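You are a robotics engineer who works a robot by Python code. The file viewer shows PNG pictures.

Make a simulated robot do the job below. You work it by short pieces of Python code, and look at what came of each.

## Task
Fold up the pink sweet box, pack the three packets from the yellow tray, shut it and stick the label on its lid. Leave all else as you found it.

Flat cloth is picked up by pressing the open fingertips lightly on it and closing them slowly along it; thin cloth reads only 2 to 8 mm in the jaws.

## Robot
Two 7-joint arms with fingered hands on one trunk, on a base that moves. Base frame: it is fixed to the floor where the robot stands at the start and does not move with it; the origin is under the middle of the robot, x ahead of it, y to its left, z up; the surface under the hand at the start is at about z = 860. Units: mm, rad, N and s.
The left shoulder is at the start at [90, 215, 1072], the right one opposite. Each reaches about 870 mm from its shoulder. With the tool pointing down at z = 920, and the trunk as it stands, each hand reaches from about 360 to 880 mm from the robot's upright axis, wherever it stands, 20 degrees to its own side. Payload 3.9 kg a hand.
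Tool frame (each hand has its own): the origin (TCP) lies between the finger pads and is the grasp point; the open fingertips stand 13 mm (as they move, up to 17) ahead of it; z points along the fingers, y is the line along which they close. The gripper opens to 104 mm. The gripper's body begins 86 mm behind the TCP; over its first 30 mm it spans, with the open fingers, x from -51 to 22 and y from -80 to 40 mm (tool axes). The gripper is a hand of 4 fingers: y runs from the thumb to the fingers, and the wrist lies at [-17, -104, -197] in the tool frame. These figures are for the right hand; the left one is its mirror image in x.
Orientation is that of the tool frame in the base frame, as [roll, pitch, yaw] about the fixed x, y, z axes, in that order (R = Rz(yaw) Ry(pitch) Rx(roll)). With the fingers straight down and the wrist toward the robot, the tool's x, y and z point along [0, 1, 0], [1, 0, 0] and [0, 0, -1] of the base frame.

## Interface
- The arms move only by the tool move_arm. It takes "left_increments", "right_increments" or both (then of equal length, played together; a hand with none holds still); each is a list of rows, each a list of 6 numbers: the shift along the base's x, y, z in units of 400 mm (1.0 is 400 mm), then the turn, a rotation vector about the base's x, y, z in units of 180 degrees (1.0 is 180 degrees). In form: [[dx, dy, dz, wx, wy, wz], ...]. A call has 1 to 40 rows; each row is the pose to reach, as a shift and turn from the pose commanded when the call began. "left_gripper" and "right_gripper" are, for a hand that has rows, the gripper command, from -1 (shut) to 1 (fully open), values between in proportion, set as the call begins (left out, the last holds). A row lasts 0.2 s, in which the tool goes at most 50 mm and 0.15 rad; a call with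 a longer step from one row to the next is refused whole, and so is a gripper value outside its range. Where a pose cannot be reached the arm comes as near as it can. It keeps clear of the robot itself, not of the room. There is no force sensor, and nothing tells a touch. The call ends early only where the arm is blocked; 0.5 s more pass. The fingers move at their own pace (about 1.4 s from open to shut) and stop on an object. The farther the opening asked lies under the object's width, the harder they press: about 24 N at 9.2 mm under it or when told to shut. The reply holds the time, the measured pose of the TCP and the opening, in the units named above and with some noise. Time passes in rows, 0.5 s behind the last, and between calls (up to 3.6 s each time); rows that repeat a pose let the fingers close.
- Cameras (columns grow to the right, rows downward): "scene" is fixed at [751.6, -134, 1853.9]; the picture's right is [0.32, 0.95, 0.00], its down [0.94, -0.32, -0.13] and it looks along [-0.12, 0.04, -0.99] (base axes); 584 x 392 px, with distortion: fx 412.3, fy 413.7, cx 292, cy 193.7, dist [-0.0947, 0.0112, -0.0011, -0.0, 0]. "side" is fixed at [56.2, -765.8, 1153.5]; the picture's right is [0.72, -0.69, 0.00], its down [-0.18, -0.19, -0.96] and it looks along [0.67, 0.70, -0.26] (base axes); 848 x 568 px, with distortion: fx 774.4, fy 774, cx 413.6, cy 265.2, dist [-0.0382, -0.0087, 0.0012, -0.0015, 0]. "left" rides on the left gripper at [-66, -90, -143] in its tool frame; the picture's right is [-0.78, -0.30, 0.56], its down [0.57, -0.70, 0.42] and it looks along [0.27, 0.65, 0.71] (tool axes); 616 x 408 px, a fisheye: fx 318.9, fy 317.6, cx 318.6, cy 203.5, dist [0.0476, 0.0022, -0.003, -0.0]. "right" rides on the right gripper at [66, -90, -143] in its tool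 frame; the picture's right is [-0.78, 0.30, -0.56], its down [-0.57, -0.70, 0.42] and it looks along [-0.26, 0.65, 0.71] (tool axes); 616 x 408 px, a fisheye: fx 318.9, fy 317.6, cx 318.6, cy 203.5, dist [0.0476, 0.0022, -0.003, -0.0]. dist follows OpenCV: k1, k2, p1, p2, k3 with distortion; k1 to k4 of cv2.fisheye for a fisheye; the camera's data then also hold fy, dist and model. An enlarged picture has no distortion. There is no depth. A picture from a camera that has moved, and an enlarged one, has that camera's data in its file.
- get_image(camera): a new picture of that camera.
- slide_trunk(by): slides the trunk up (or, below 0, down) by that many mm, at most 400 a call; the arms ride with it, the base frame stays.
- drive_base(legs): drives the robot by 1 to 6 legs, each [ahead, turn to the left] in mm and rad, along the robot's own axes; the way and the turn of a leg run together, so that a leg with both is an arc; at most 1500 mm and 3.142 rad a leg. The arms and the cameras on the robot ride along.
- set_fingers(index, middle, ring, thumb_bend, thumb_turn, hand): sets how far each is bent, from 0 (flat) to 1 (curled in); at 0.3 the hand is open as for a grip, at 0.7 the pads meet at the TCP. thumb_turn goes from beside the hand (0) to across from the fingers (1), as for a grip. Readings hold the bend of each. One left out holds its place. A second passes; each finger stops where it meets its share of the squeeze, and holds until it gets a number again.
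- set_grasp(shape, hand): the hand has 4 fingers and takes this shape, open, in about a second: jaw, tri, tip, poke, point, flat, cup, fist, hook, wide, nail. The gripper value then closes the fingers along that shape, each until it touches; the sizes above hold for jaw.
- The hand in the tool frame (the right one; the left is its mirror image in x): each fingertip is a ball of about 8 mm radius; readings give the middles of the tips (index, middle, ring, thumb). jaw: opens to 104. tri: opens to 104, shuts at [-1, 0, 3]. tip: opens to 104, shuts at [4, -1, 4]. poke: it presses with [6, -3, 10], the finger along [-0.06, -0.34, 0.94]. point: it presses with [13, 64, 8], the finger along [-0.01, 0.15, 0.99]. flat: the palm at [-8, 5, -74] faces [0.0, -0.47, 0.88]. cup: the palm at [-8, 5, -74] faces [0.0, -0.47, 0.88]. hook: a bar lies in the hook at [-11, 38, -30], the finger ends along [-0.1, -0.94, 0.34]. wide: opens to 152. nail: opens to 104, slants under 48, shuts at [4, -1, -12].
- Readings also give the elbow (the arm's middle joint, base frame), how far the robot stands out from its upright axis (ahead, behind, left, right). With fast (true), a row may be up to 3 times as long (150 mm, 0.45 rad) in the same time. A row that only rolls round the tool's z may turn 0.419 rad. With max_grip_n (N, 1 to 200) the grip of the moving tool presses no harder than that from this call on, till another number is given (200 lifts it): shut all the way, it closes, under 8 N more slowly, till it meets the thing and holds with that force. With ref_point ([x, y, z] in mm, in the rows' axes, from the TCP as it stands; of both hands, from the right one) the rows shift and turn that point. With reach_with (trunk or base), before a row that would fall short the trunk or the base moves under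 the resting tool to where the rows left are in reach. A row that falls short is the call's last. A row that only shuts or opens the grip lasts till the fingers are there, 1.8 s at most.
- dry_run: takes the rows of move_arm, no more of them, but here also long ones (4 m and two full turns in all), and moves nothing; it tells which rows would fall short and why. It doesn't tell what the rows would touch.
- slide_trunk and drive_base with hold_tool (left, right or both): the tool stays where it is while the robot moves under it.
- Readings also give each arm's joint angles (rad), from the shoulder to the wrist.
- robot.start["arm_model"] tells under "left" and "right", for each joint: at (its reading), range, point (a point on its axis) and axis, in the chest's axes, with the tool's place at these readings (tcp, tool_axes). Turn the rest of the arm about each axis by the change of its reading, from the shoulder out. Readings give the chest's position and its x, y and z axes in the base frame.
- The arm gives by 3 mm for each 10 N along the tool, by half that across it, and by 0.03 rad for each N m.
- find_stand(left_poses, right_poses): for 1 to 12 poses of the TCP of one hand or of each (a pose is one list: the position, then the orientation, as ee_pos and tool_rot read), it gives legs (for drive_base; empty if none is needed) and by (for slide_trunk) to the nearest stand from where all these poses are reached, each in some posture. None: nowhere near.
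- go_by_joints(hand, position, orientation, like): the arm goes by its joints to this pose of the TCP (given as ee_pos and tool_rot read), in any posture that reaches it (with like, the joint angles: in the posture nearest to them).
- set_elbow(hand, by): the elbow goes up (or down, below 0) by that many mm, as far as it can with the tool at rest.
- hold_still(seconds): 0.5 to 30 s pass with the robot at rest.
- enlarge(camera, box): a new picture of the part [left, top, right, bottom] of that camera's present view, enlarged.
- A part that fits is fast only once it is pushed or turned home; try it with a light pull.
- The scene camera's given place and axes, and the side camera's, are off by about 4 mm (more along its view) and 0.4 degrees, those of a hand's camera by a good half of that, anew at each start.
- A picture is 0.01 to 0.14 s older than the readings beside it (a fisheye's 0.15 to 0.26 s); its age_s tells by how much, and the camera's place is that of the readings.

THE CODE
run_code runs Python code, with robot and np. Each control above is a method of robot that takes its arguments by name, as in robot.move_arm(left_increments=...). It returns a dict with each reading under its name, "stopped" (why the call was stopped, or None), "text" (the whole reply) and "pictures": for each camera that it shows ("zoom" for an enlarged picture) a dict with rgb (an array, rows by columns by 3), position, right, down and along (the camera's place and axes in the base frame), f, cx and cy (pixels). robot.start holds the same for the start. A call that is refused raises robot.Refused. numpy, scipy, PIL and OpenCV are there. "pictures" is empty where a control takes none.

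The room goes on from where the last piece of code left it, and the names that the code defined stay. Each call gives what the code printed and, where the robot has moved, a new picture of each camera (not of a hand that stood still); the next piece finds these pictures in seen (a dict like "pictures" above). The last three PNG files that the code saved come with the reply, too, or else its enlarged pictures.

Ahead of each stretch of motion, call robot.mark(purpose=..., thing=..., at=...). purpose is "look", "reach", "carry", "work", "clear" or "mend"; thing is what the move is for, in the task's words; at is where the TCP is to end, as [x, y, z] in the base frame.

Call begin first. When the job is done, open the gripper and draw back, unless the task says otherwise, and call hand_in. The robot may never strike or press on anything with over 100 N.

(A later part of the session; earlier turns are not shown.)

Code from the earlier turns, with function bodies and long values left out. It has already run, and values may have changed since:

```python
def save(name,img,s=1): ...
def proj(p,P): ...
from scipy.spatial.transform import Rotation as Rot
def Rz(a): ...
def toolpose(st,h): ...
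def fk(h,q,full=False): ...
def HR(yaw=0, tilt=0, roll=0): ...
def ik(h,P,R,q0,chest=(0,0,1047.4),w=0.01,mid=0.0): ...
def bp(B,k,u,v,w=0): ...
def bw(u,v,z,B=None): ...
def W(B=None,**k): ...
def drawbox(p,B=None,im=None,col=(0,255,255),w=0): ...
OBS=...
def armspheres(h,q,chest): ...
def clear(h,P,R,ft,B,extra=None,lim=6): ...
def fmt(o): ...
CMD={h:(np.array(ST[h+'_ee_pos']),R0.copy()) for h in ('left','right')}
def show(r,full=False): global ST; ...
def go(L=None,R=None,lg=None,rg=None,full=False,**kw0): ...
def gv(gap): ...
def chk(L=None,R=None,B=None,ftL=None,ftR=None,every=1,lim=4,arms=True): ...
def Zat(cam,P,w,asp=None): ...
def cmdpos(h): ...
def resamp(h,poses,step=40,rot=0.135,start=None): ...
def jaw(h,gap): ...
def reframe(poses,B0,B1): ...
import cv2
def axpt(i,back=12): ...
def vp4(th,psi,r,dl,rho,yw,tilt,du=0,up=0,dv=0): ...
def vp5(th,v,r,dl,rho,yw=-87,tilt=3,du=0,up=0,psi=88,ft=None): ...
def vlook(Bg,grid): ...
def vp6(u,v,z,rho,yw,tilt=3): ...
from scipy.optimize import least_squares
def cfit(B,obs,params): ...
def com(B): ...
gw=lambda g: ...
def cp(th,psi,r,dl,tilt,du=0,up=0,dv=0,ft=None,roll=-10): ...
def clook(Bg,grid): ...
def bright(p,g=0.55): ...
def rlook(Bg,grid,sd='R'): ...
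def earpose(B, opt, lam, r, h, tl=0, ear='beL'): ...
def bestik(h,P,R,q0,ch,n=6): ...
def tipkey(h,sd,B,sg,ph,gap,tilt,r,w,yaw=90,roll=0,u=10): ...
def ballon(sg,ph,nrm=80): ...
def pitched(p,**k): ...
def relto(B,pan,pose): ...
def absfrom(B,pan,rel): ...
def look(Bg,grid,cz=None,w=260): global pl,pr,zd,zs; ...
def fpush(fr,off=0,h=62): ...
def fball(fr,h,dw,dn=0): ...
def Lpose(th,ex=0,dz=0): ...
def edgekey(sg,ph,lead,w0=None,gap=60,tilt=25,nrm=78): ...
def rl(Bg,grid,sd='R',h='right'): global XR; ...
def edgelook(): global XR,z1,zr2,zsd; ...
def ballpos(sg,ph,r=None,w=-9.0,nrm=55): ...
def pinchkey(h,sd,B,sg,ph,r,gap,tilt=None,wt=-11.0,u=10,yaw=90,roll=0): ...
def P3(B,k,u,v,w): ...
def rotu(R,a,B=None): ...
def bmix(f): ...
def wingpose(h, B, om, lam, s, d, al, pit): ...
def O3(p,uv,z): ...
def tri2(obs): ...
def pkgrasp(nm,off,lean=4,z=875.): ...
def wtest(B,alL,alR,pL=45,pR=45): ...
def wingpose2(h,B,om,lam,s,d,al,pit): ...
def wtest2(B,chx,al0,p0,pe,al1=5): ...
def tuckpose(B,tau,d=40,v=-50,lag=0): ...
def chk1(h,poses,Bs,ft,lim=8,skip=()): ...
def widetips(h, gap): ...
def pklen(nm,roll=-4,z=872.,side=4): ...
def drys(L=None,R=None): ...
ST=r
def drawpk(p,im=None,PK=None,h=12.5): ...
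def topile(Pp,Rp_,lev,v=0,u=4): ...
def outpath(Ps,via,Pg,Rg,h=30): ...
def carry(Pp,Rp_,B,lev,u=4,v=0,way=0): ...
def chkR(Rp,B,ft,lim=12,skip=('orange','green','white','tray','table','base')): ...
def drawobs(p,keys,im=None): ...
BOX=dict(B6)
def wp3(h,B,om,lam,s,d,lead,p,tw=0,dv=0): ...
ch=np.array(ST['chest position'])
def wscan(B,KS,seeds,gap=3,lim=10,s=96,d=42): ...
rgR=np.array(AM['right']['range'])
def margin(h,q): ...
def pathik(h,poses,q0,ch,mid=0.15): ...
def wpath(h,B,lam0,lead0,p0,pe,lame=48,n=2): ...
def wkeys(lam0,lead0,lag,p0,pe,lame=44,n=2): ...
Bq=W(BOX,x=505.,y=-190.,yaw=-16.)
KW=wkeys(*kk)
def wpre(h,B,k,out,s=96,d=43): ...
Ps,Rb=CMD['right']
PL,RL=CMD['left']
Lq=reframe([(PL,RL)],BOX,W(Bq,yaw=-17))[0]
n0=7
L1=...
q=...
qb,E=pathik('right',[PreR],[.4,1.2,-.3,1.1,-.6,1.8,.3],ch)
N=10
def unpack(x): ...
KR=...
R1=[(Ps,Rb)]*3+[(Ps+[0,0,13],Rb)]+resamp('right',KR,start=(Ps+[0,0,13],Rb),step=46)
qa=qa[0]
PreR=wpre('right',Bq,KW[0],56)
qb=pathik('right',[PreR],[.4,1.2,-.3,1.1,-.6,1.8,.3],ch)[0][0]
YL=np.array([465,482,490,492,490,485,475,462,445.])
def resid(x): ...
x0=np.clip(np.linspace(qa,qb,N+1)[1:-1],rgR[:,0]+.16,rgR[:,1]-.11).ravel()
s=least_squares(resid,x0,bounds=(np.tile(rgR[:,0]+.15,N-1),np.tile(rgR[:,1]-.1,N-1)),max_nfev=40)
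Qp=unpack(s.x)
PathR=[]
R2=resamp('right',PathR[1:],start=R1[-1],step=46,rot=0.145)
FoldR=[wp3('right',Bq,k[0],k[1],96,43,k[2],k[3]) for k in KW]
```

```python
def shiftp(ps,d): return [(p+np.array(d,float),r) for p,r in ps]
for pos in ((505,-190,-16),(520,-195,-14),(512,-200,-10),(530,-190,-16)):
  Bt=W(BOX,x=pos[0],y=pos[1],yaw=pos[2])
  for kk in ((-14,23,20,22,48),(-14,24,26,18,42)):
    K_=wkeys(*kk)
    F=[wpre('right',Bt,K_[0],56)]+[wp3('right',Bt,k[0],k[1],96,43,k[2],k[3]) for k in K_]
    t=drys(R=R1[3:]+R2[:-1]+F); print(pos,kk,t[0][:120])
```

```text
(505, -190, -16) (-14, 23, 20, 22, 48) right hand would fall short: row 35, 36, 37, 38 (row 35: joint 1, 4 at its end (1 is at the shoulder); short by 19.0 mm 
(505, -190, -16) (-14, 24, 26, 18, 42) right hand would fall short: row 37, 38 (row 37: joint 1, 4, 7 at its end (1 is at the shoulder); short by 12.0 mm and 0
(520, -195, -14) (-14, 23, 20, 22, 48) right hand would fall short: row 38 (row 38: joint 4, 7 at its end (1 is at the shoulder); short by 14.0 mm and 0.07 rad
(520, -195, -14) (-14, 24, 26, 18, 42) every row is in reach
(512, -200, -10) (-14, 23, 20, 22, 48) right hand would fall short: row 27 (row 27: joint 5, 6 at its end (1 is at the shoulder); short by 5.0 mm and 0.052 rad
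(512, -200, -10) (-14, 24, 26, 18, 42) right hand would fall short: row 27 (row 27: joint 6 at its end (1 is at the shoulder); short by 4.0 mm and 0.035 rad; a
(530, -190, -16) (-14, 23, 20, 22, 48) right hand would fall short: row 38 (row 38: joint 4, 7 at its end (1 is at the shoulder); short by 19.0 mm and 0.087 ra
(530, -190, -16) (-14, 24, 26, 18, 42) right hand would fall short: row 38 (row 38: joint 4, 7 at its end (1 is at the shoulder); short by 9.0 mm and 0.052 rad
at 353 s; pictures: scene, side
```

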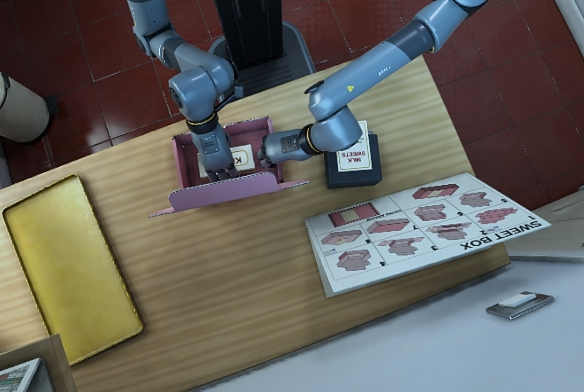

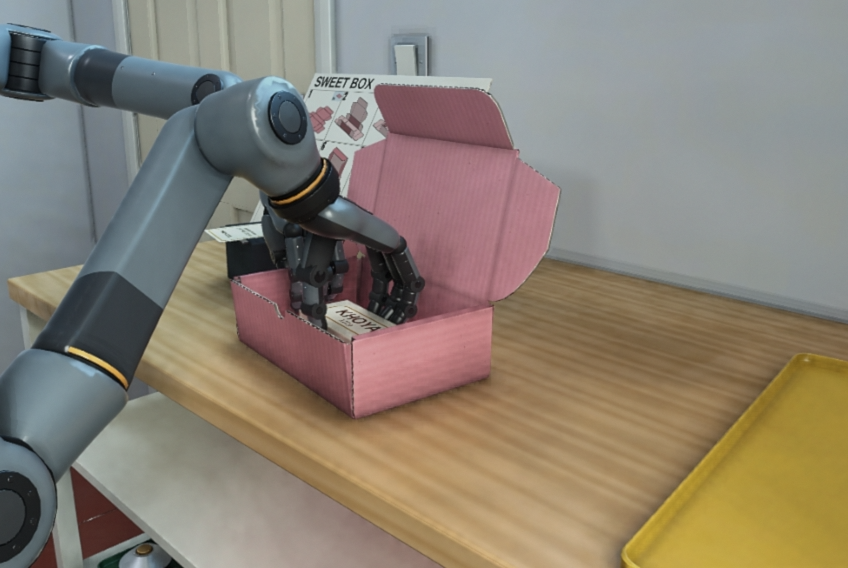

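```python
Bq=W(BOX,x=514.,y=-193.,yaw=-15.)
Ra=R1+resamp('right',PathR[1:5],start=R1[-1],step=46,rot=0.145)
Lq=reframe([(PL,RL)],BOX,W(Bq,yaw=-16))[0]
def lerp(a,b,f): return (a[0]+(b[0]-a[0])*f,Rot.from_rotvec(Rot.from_matrix(b[1]@a[1].T).as_rotvec()*f).as_matrix()@a[1])
robot.mark(purpose='clear',thing='white packet',at=Ra[8][0].tolist())
go(R=Ra[:9],rg=gv(70))
Rb2=Ra[9:]; La=[(PL,RL)]*2+[lerp((PL,RL),Lq,f) for f in (0.15,0.4,0.65,0.88,1)]
print(len(Rb2),drys(L=La,R=Rb2))
robot.mark(purpose='reach',thing='lid wings of the sweet box',at=PreR[0].tolist())
r=go(L=La,R=Rb2,full=True)
B7=look(Bq,[{'x':(6,2),'y':(6,2),'yaw':(4,1)},{'back':(4,2),'lid':(6,2)},{'wingR':(6,3),'wingL':(6,3)},{'tuck':(6,3)},{'front':(4,2)}])
```

```text
t 356.5 stopped None chest [49.6, -1.3, 1173.0]
  left [524.8 -85.5 894.5] dev [-0.8 -0.8  2.2] [-0.6  0.1 -0.1] gap 9.3 q [ 1.3  0.8 -1.3  1.8  1.8 -0.8 -0.6]
  right [ 489.6 -395.2  968.5] dev [-2.   1.2 -1.1] [ 0.1 -0.   0.3] gap 70.6 q [ 0.   0.3  0.4  2.4  0.4 -1.8  0.2]
  TXT ["right joints allow a turn about the tool's z of: [1.396, -3.84]"]
9 ['every row is in reach']
t 358.8 stopped None chest [49.3, -0.8, 1174.9]
  left [545.1 -82.1 893.2] dev [-0.  -0.6  0.9] [-0.6  0.3 -0.2] gap 7.2 q [ 1.2  0.7 -1.2  1.7  2.  -1.  -0.9]
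     wide [0.65, 0.67, 0.69, 0.69, 1.0] [[-8.1, 13.5, 4.5], [10.7, 13.0, 3.9], [29.8, 10.9, -0.8], [-0.5, -6.6, 2.2]] [403.4, 318.6, 1133.9]
  right [ 594.  -491.8  999.1] dev [ 0.7 -0.2  0.9] [-0.3 -0.   0.1] gap 70.6 q [-0.3  0.5  0.5  2.1  1.  -0.5 -0.8]
     jaw [0.43, 0.43, 0.43, 0.43, 0.99] [[10.9, 42.1, 4.0], [-10.7, 43.1, 4.1], [-32.7, 42.7, -0.1], [1.2, -44.1, 3.2]] [62.5, -370.2, 925.9]
  TXT ["left joints allow a turn about the tool's z of: [2.443, -0.524]", "right joints allow a turn about the tool's z of: [0.698, -4.189]"]
gfit {'x': 519.2, 'y': -195.5, 'yaw': -11.9, 'back': 84.4, 'lid': -8.1, 'wingR': 0.1, 'wingL': -2.0, 'tuck': 44.5, 'front': 85.1} 586
at 359 s; pictures: scene, right, left, side, a.png, b.png, c.png
```

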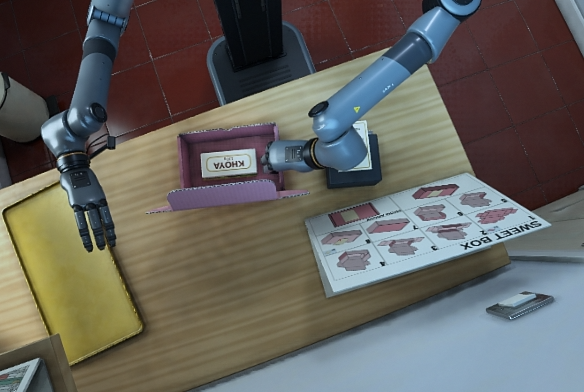

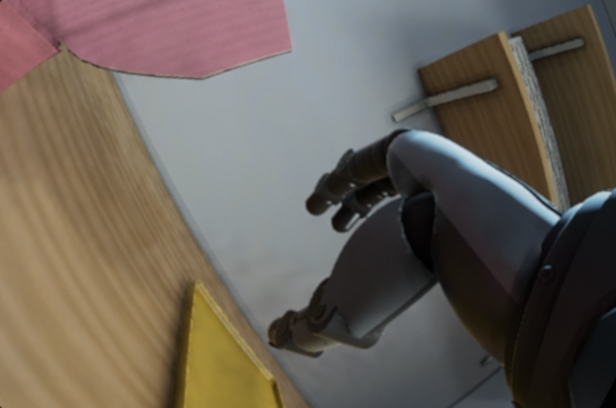

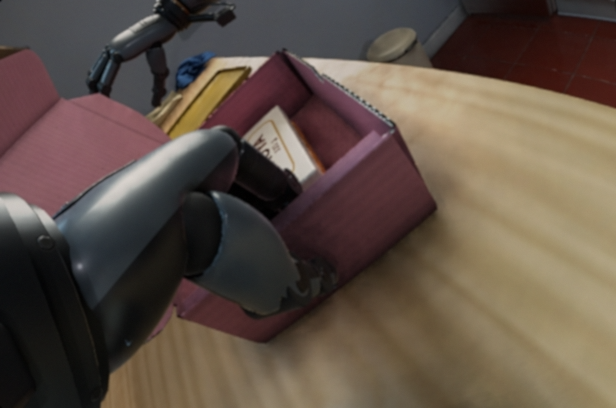

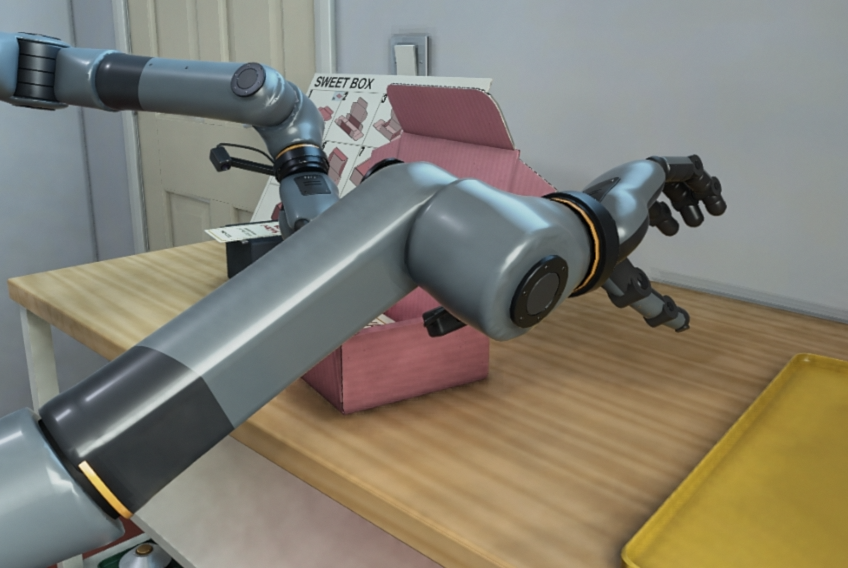

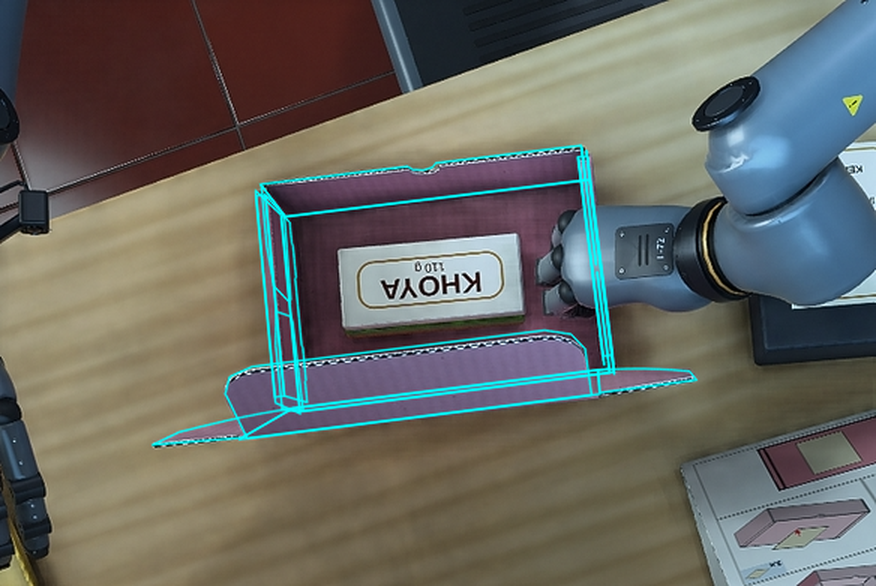

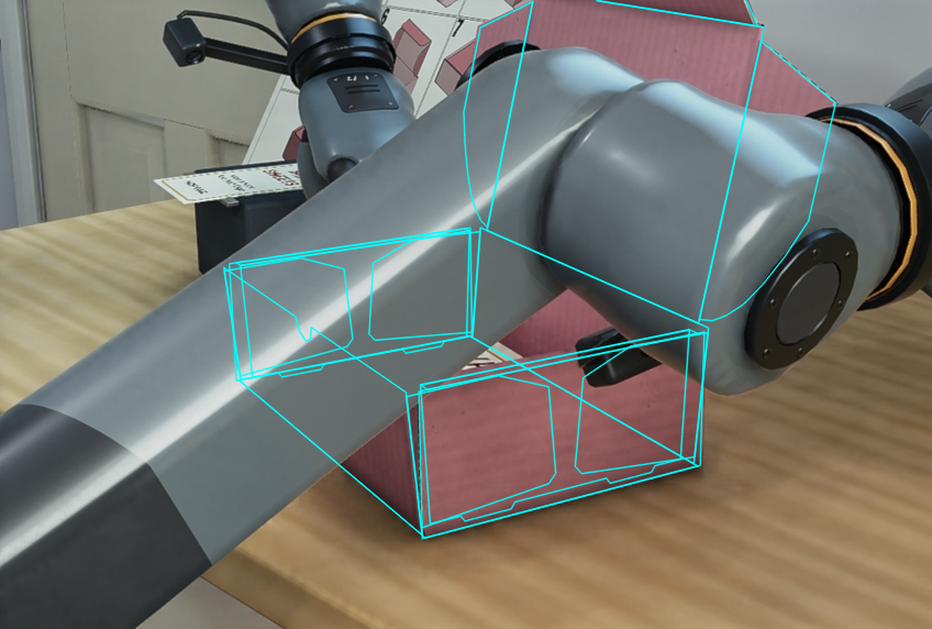

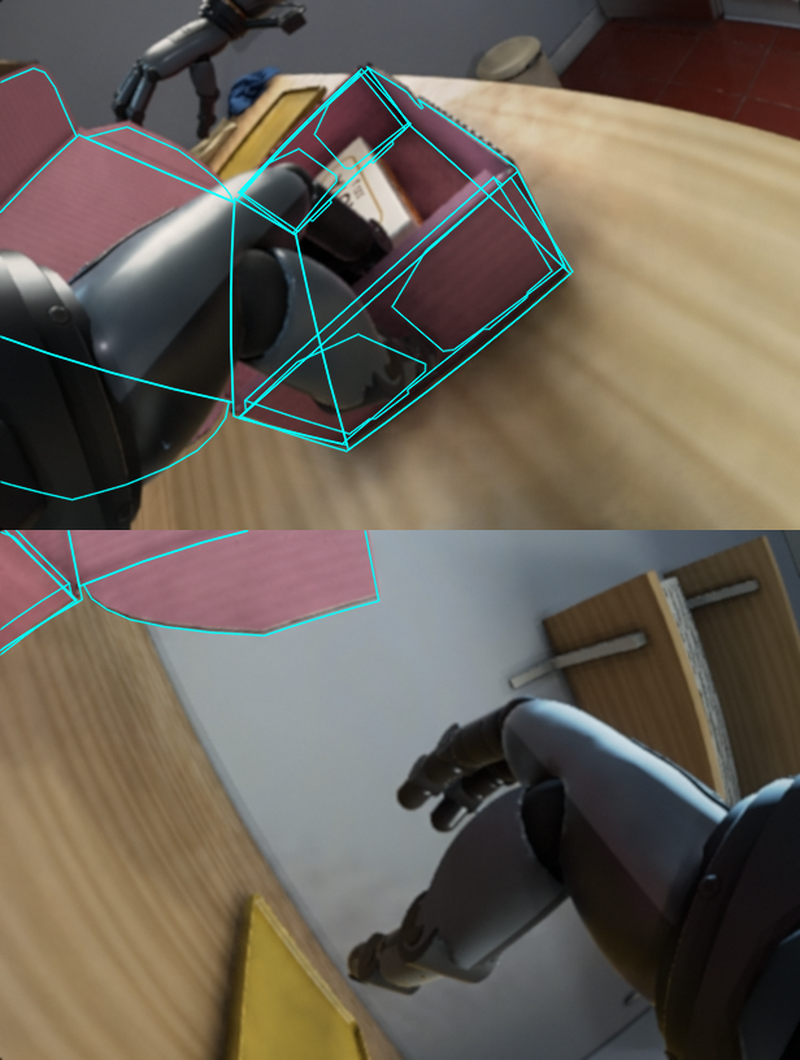

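```python
BOX=dict(B7); ch=np.array(ST['chest position'])
OBS['pile']=(bw(-1,-8,883.5),Rz(np.radians(BOX['yaw'])),np.array([29,65,20.5]))
for kk in ((-14,24,22,18,44),(-14,26,22,18,44),(-14,26,24,10,40),(-14,28,24,22,46)):
    K_=wkeys(*kk); out=''
    for h,sd in (('right',[.3,1.2,-.3,1.1,-.6,1.8,.4]),('left',[1.2,.3,-.4,.8,2.,-1.8,-2.4])):
        poses=[wpre(h,BOX,K_[0],40)]+[wp3(h,BOX,k[0],k[1],96,43,k[2],k[3]) for k in K_]
        Q,E=pathik(h,poses,sd,ch); out+=f'\n  {h} {E:.1f} {min(margin(h,q).min() for q in Q):.2f} {Q[0].round(2)} {Q[1].round(2)} {Q[-1].round(1)}'
    print(kk,out)
qn=np.array(ST['right_joint angles'])
K_=wkeys(-14,26,22,18,44)
for out_,dz in ((60,0),(90,0)):
  PreR=wpre('right',BOX,K_[0]+[0,0,4,0],out_); qb=pathik('right',[PreR],[.4,1.2,-.3,1.1,-.6,1.8,.3],ch)[0][0]; print(qb.round(2))
  for f in np.linspace(0,1,7):
    qq=qn+(qb-qn)*f; p,r_=fk('right',qq)[:2]; p=p+ch
    o,S,Nn=clear('right',p,r_,jaw('right',70),BOX,armspheres('right',qq,ch),40); print(round(f,2),p.round(0),fmt(o))
```

```text
(-14, 24, 22, 18, 44) 
  right 0.0 0.02 [ 0.7  1.2 -0.8  0.8 -0.4  2.   0.1] [ 0.6  1.3 -0.7  0.9 -0.4  1.9  0.1] [-0.8  0.8  0.2  2.2 -0.7  0.5 -0.3]
  left 0.0 0.12 [ 1.   0.2 -0.1  1.   1.8 -1.9 -2.4] [ 1.   0.1 -0.1  1.   1.8 -1.9 -2.4] [ 0.3  0.7 -1.   2.2  0.  -0.4 -1.1]
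(-14, 26, 22, 18, 44) 
  right 0.0 0.04 [ 0.6  1.2 -0.5  0.8 -0.5  2.   0.2] [ 0.5  1.2 -0.5  1.  -0.5  1.8  0.2] [-0.8  0.8  0.2  2.2 -0.8  0.5 -0.3]
  left 0.0 0.16 [ 1.   0.2 -0.1  1.   1.8 -1.9 -2.4] [ 1.   0.2 -0.1  1.1  1.8 -1.8 -2.3] [ 0.3  0.7 -1.   2.2  0.  -0.4 -1.1]
(-14, 26, 24, 10, 40) 
  right 0.0 0.05 [ 0.5  1.2 -0.5  0.8 -0.5  2.   0.1] [ 0.5  1.2 -0.5  1.  -0.4  1.8  0.1] [-0.8  0.8  0.2  2.2 -0.7  0.6 -0.4]
  left 0.0 0.19 [ 0.9  0.2 -0.   1.1  1.9 -1.8 -2.4] [ 0.9  0.1 -0.   1.1  1.8 -1.8 -2.4] [ 0.3  0.7 -1.   2.2  0.1 -0.3 -1.3]
(-14, 28, 24, 22, 46) 
  right 0.0 0.07 [ 0.6  1.2 -0.5  0.9 -0.5  1.9  0.2] [ 0.5  1.2 -0.5  1.  -0.5  1.8  0.3] [-0.8  0.9  0.2  2.2 -0.8  0.5 -0.2]
  left 0.0 0.18 [ 1.   0.3 -0.1  1.1  1.8 -1.8 -2.3] [ 1.   0.2 -0.1  1.1  1.8 -1.8 -2.2] [ 0.4  0.7 -1.1  2.3  0.1 -0.4 -1.1]
[ 0.5  1.2 -0.5  0.8 -0.5  1.9  0.2]
0.0 [ 592. -492. 1000.] 
0.17 [ 653. -518. 1042.] 
0.33 [ 692. -504. 1093.] 
0.5 [ 706. -453. 1127.] 
0.67 [ 693. -397. 1117.] 
0.83 [ 650. -379. 1070.] index/wingR:4 index/lid:15 indextip/wingR:16 indextip/lid:17 index/tuck:19 indextip/tuck:20 middle/lid:22 middle/tuck:23 middle/wingR:24 middletip/lid:26 middletip/tuck:29 middletip/wingR:30 palm/wingR:33 ring/tuck:38
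1.0 [ 576. -423. 1025.] ringtip/wingR:28 middletip/wingR:31 ring/wingR:34 middle/wingR:36 indextip/wingR:36
[ 0.7  1.3 -0.9  0.7 -0.2  2.   0. ]
0.0 [ 592. -492. 1000.] 
0.17 [ 671. -487. 1027.] 
0.33 [ 720. -455. 1061.] cam/wingR:36
0.5 [ 734. -406. 1082.] palm/wingR:30 arm/wingR:38
0.67 [ 712. -370. 1072.] palm/wingR:15 index/wingR:18 middle/wingR:32 index/lid:32 index/tuck:35 middle/lid:39
0.83 [ 657. -382. 1040.] index/wingR:-10 middle/wingR:2 middle/lid:20 index/lid:23 indextip/wingR:25 middle/tuck:25 middletip/wingR:25 ring/wingR:26 palm/wingR:29 middletip/lid:29 indextip/lid:29 ring/lid:30 middletip/tuck:32 ring/tuck:34 ringtip/lid:35 ringtip/wingR:35 index/tuck:35 ringtip/tuck:38 indextip/tuck:38
1.0 [ 570. -453. 1025.]
at 359 s; pictures: none, as the robot has not moved
```

```python
def rpy(R): return Rot.from_matrix(R).as_euler('xyz').tolist()
print(ST['right_tool_rot'] if 'right_tool_rot' in ST else [k for k in ST if k.startswith('right')], rpy(toolpose(ST,'right')[1]))
tg=(PathR[7][0]+[12,-12,4],PathR[7][1]); qt=pathik('right',[tg],Qp[7],ch,0)[0][0]; print(qt.round(2),tg[0])
mn=99
for f in np.linspace(0,1,7):
    qq=qn+(qt-qn)*f; p,r_=fk('right',qq)[:2]; p=p+ch
    o,S,Nn=clear('right',p,r_,jaw('right',70),BOX,armspheres('right',qq,ch),50); print(round(f,2),p.round(0),fmt(o)); mn=min([mn]+list(o.values()))
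if mn>25:
    robot.mark(purpose='reach',thing='lid wings of the sweet box',at=PreR[0].tolist())
    r=robot.go_by_joints(hand='right',position=tg[0].tolist(),orientation=rpy(tg[1]),like=qt.tolist())
    CMD['right']=tg; show(r,True); print(cmdpos('right')-tg[0])
```

```text
[2.243, 0.461, 1.598] [2.2429999999999994, 0.46099999999999985, 1.5979999999999996]
[-0.2  1.2 -0.   1.3 -0.1  1.1  0.3] [ 602.6 -486.8 1015.3]
0.0 [ 592. -492. 1000.] 
0.17 [ 616. -532. 1015.] 
0.33 [ 633. -553. 1037.] 
0.5 [ 644. -551. 1057.] 
0.67 [ 646. -531. 1064.] 
0.83 [ 634. -504. 1049.] arm/tray:50
1.0 [ 603. -487. 1015.] 
t 361.3 stopped None chest [47.8, -1.3, 1174.2]
  left [544.2 -81.6 894.2] dev [-0.9 -0.1  1.9] [-0.5  0.2 -0.1] gap 7.5 q [ 1.2  0.7 -1.2  1.7  2.  -1.  -0.9]
     wide [0.65, 0.67, 0.69, 0.69, 1.0] [[-8.1, 13.5, 4.5], [10.7, 13.0, 3.9], [29.8, 10.9, -0.8], [-0.5, -6.6, 2.2]] [407.2, 317.6, 1135.6]
  right [ 602.  -488.  1015.5] dev [-0.6 -1.2  0.2] [-0.1 -0.3 -0.1] gap 70.6 q [-0.2  1.2 -0.   1.3 -0.1  1.1  0.3]
     jaw [0.43, 0.43, 0.43, 0.43, 0.99] [[10.9, 42.1, 4.0], [-10.7, 43.1, 4.1], [-32.7, 42.7, -0.1], [1.2, -44.1, 3.2]] [116.3, -495.3, 1072.5]
[ 0.2 -0.2  0.2]
at 361 s; pictures: scene, right, side
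```

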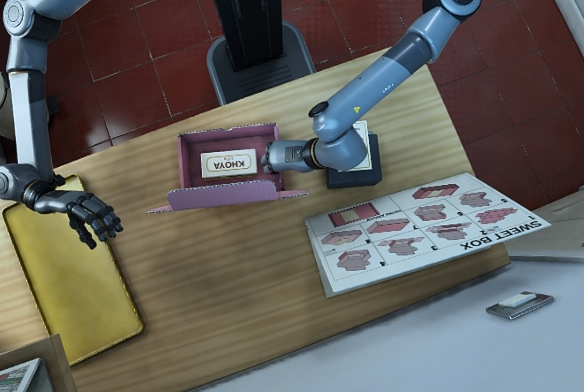

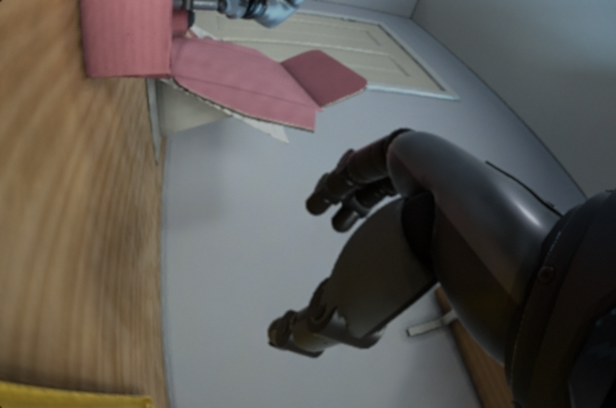

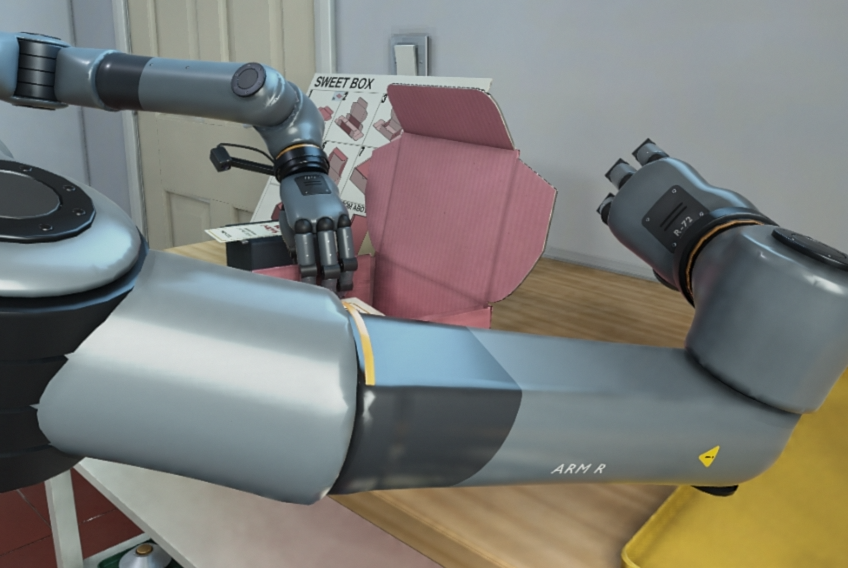

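```python
PL,RL=CMD['left']; evv=Rz(np.radians(BOX['yaw']))@np.array([0,1.,0])
robot.mark(purpose='clear',thing='pink sweet box',at=(PL+[0,0,60]).tolist())
r=go(L=[(PL,RL)]*3+[(PL+evv*2+[0,0,8],RL),(PL+evv*3+[0,0,32],RL),(PL+evv*6+[0,0,62],RL)],lg=gw(38),full=True)
B8=look(BOX,[{'x':(4,2),'y':(4,2),'yaw':(3,1)},{'back':(4,2),'lid':(6,2)},{'wingR':(6,3),'wingL':(6,3)},{'tuck':(6,3)},{'front':(4,2)}])
zz=Zat('scene',bw(0,60,900),110); save('b.png',bright(zz,.75)['rgb'],1.5)
```

```text
t 363.9 stopped None chest [49.1, 0.5, 1176.3]
  left [546.2 -76.7 954.9] dev [-0.2 -1.1  0.6] [-0.6  0.1 -0.2] gap 38.3 q [ 1.3  0.7 -1.2  1.7  2.  -1.  -0.8]
     wide [0.55, 0.55, 0.55, 0.56, 1.0] [[-8.9, 27.4, 3.9], [11.5, 26.8, 3.8], [32.0, 27.1, -0.3], [-0.1, -27.8, 2.9]] [408.2, 328.4, 1167.9]
  right [ 603.  -486.5 1015.2] dev [ 0.4  0.3 -0.1] [ 0.  -0.3 -0.2] gap 70.6 q [-0.2  1.2 -0.   1.3 -0.1  1.1  0.3]
     jaw [0.43, 0.43, 0.43, 0.43, 0.99] [[10.9, 42.1, 4.0], [-10.7, 43.1, 4.1], [-32.7, 42.7, -0.1], [1.2, -44.1, 3.2]] [119.8, -495.5, 1069.2]
  TXT ["left joints allow a turn about the tool's z of: [2.443, -3.316]"]
gfit {'x': 519.6, 'y': -194.5, 'yaw': -12.2, 'back': 82.5, 'lid': -5.3, 'wingR': -0.9, 'wingL': -0.6, 'tuck': 43.5, 'front': 85.1} 732
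at 364 s; pictures: scene, left, side, a.png, c.png, b.png
```

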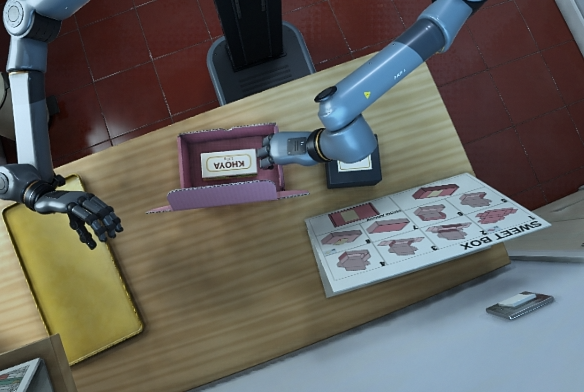

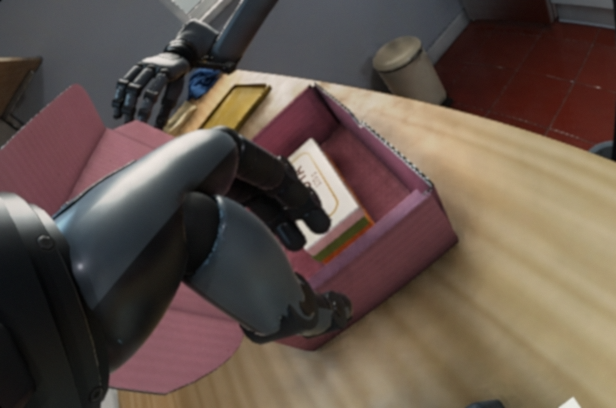

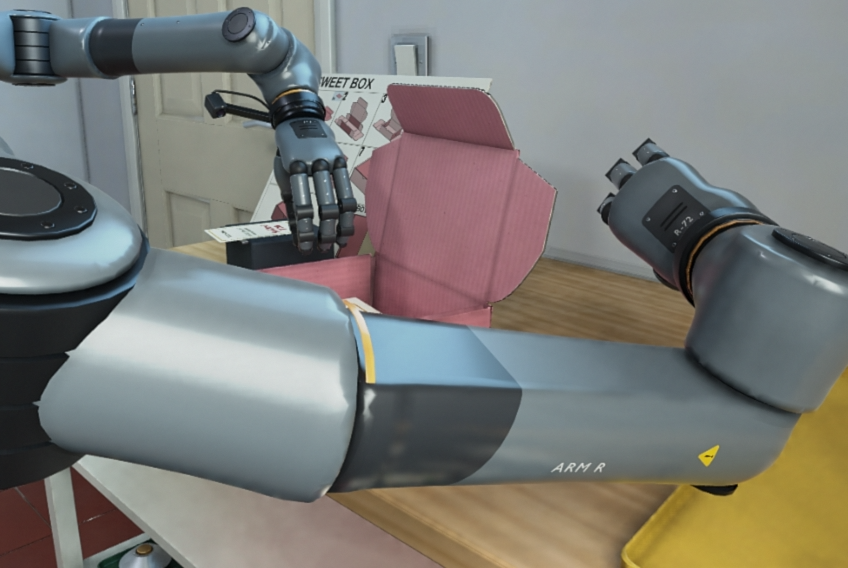

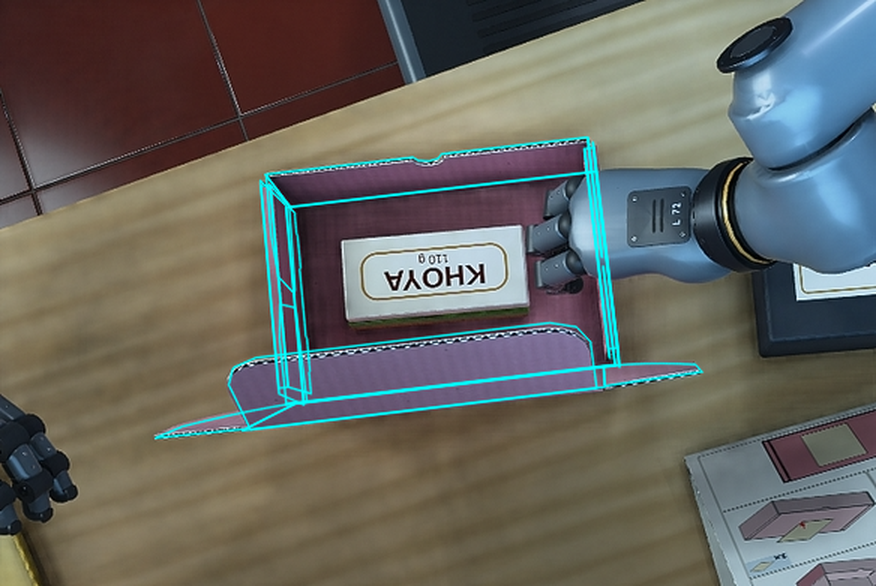

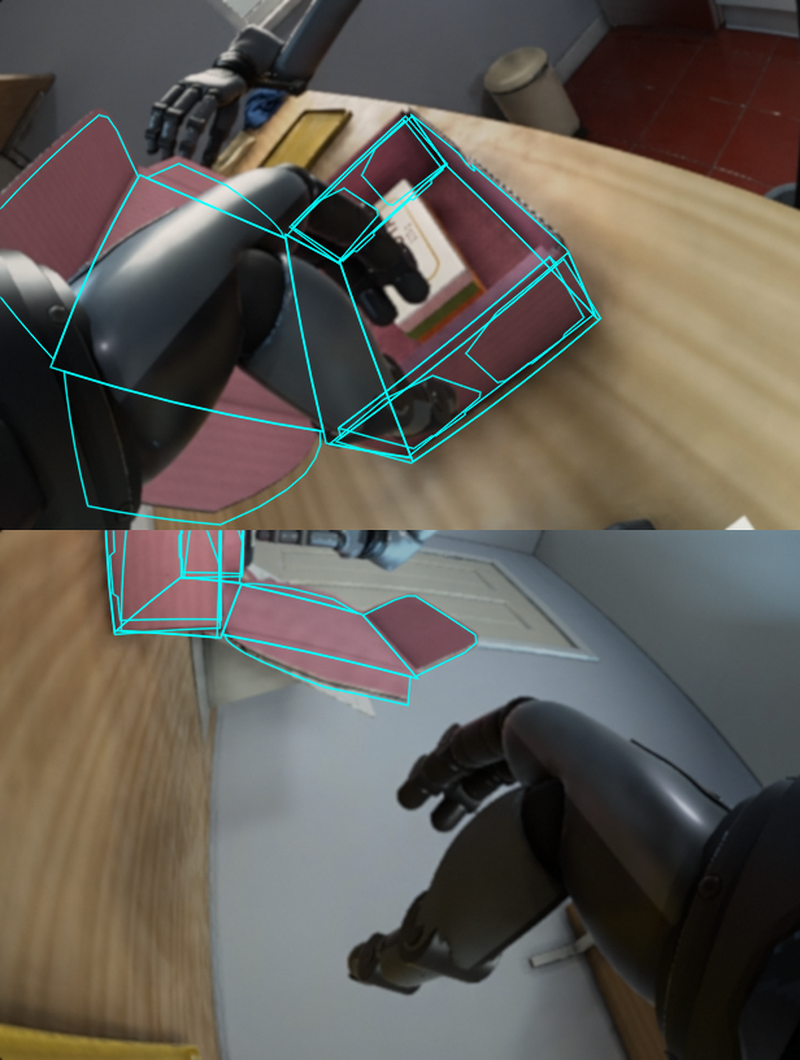

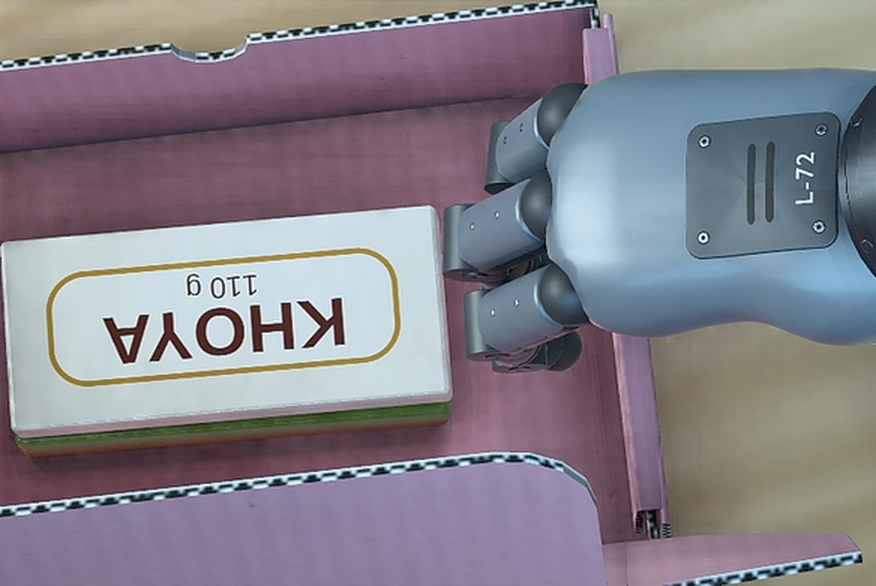

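```python
BOX=W(B8,back=84,lid=-7.2)
LAM0=BOX['back']+BOX['lid']-90
K_=wkeys(LAM0,26,22,18,44)
PreR=wpre('right',BOX,K_[0]+[0,0,3,0],52); PreL=wpre('left',BOX,K_[0]+[0,0,3,0],52)
c=CMD['left']
mid1=lerp(c,PreL,0.3); mid1=(bw(15,175,1000),mid1[1]); mid2=lerp(c,PreL,0.7); mid2=(bw(65,218,1024),mid2[1])
Lp=resamp('left',[mid1,mid2,PreL],step=45,rot=0.145)
c=CMD['right']; m=lerp(c,PreR,0.6); Rp=resamp('right',[(m[0]+[0,-10,0],m[1]),PreR],step=30,rot=0.07)
Rp=[c]*(len(Lp)-len(Rp))+Rp
print(len(Lp),len(Rp),drys(L=Lp,R=Rp))
chk(L=Lp,R=Rp,B=BOX,ftL=jaw('left',60),ftR=jaw('right',60),lim=22)
Fold={h:[wp3(h,BOX,k[0],k[1],96,43,k[2],k[3]) for k in K_] for h in ('left','right')}
print(drys(L=Lp+Fold['left'],R=Rp+Fold['right']))
```

```text
10 13 ['every row is in reach']
0  |L  |R  
1  |L  |R  
2  |L  |R  
3  |L  |R  
4  |L  |R  
5  |L  |R  
6  |L  |R  
7  |L  |R  
8  |L  |R  
9  |L  |R  
10  |L  |R  
11  |L  |R  
12  |L  |R  
q end [ 1.1  0.6 -0.6  1.1  2.4 -1.6 -2.5] [ 0.5  1.2 -0.5  0.9 -0.5  1.9  0.2]
['every row is in reach']
at 364 s; pictures: scene, side
```

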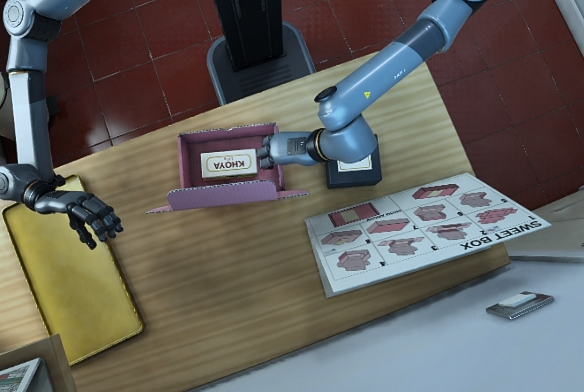

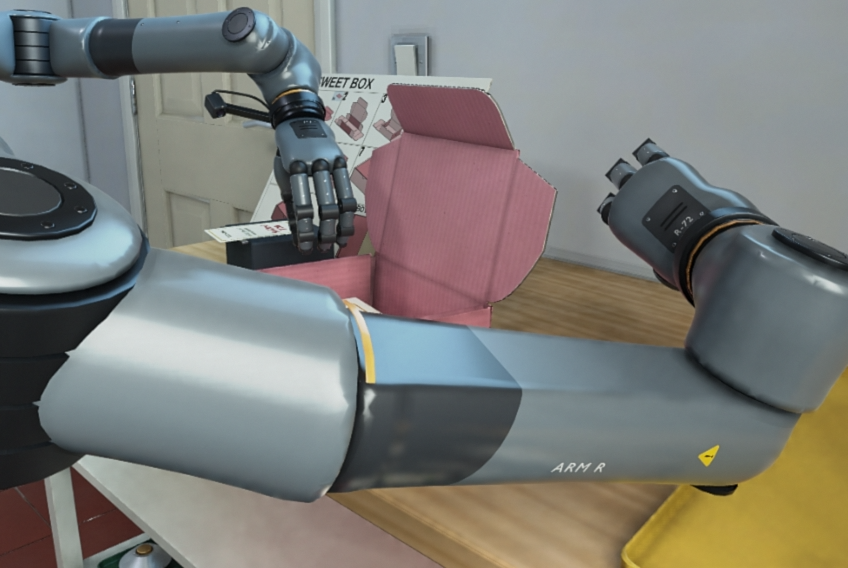

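```python
q=np.array(ST['left_joint angles']); mn={}
for p in Lp+Fold['left']:
    q,e,a,PP=ik('left',p[0],p[1],q,ch,0.03); o,S,Nn=clear('left',p[0],p[1],jaw('left',40),BOX,armspheres('left',q,ch),70)
    for k,v in o.items():
        if k[1] in ('card','label','block','table'): mn[k]=min(mn.get(k,99),v)
print(fmt(mn))
if min(mn.values())>20:
    robot.mark(purpose='reach',thing='lid wings of the sweet box',at=PreL[0].tolist())
    r=go(L=Lp,R=Rp,lg=gw(46),rg=gv(46),full=True)
    XL=bp(BOX,'wingL',239,148); XR=bp(BOX,'wingR',239,-148)
    zl=Zat('left',XL,330); zr=Zat('right',XR,330); zs=Zat('scene',bw(60,0,1000),230)
    def tipsim(z,h,im):
        Pm,Rm=toolpose(ST,h)
        for x in np.array(ST[h+'_fingertips'])@Rm.T+Pm:
            u=proj(z,x)[0]; rr=np.linalg.norm(proj(z,x+8*z['right'])[0]-u); cv2.circle(im,(int(u[0]*16),int(u[1]*16)),int(rr*16),(255,255,0),1,cv2.LINE_AA,4)
        return im
    save('a.png',np.hstack([tipsim(zl,'left',drawbox(bright(zl,.8),BOX)),tipsim(zr,'right',drawbox(bright(zr,.8),BOX))]),1.2)
    save('b.png',tipsim(zs,'left',tipsim(zs,'right',drawbox(zs,BOX))),1.9)
```

```text
cam/table:49 thumbtip/block:52 thumb/block:53 cam/card:54 wrist/card:54 cam/label:55 cam/block:55 thumbtip/label:64 thumb/label:65
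t 367.1 stopped None chest [48.7, -0.3, 1173.3]
  left [ 661.9  -18.4 1025.7] dev [-0.2 -1.   0.7] [-0.1  0.  -0.5] gap 44.8 q [ 1.1  0.6 -0.6  1.1  2.4 -1.6 -2.5]
     wide [0.52, 0.52, 0.52, 0.54, 1.0] [[-9.9, 31.1, 3.7], [10.5, 31.4, 4.0], [32.3, 30.1, 0.6], [0.4, -32.4, 3.4]] [398.0, 305.9, 1097.8]
  right [ 574.3 -415.  1024.8] dev [-1.9 -0.4 -0.2] [-0.   0.2  0.1] gap 45.6 q [ 0.5  1.3 -0.5  0.9 -0.5  1.9  0.2]
     jaw [0.52, 0.52, 0.52, 0.52, 1.0] [[9.9, 29.0, 4.3], [-10.7, 31.3, 3.8], [-32.1, 31.6, 0.4], [0.3, -31.5, 2.9]] [236.8, -481.7, 1104.4]
  TXT ["left joints allow a turn about the tool's z of: [0.873, -2.618]", "right joints allow a turn about the tool's z of: [5.236, -3.491]"]
at 367 s; pictures: scene, right, left, side, a.png, b.png
```

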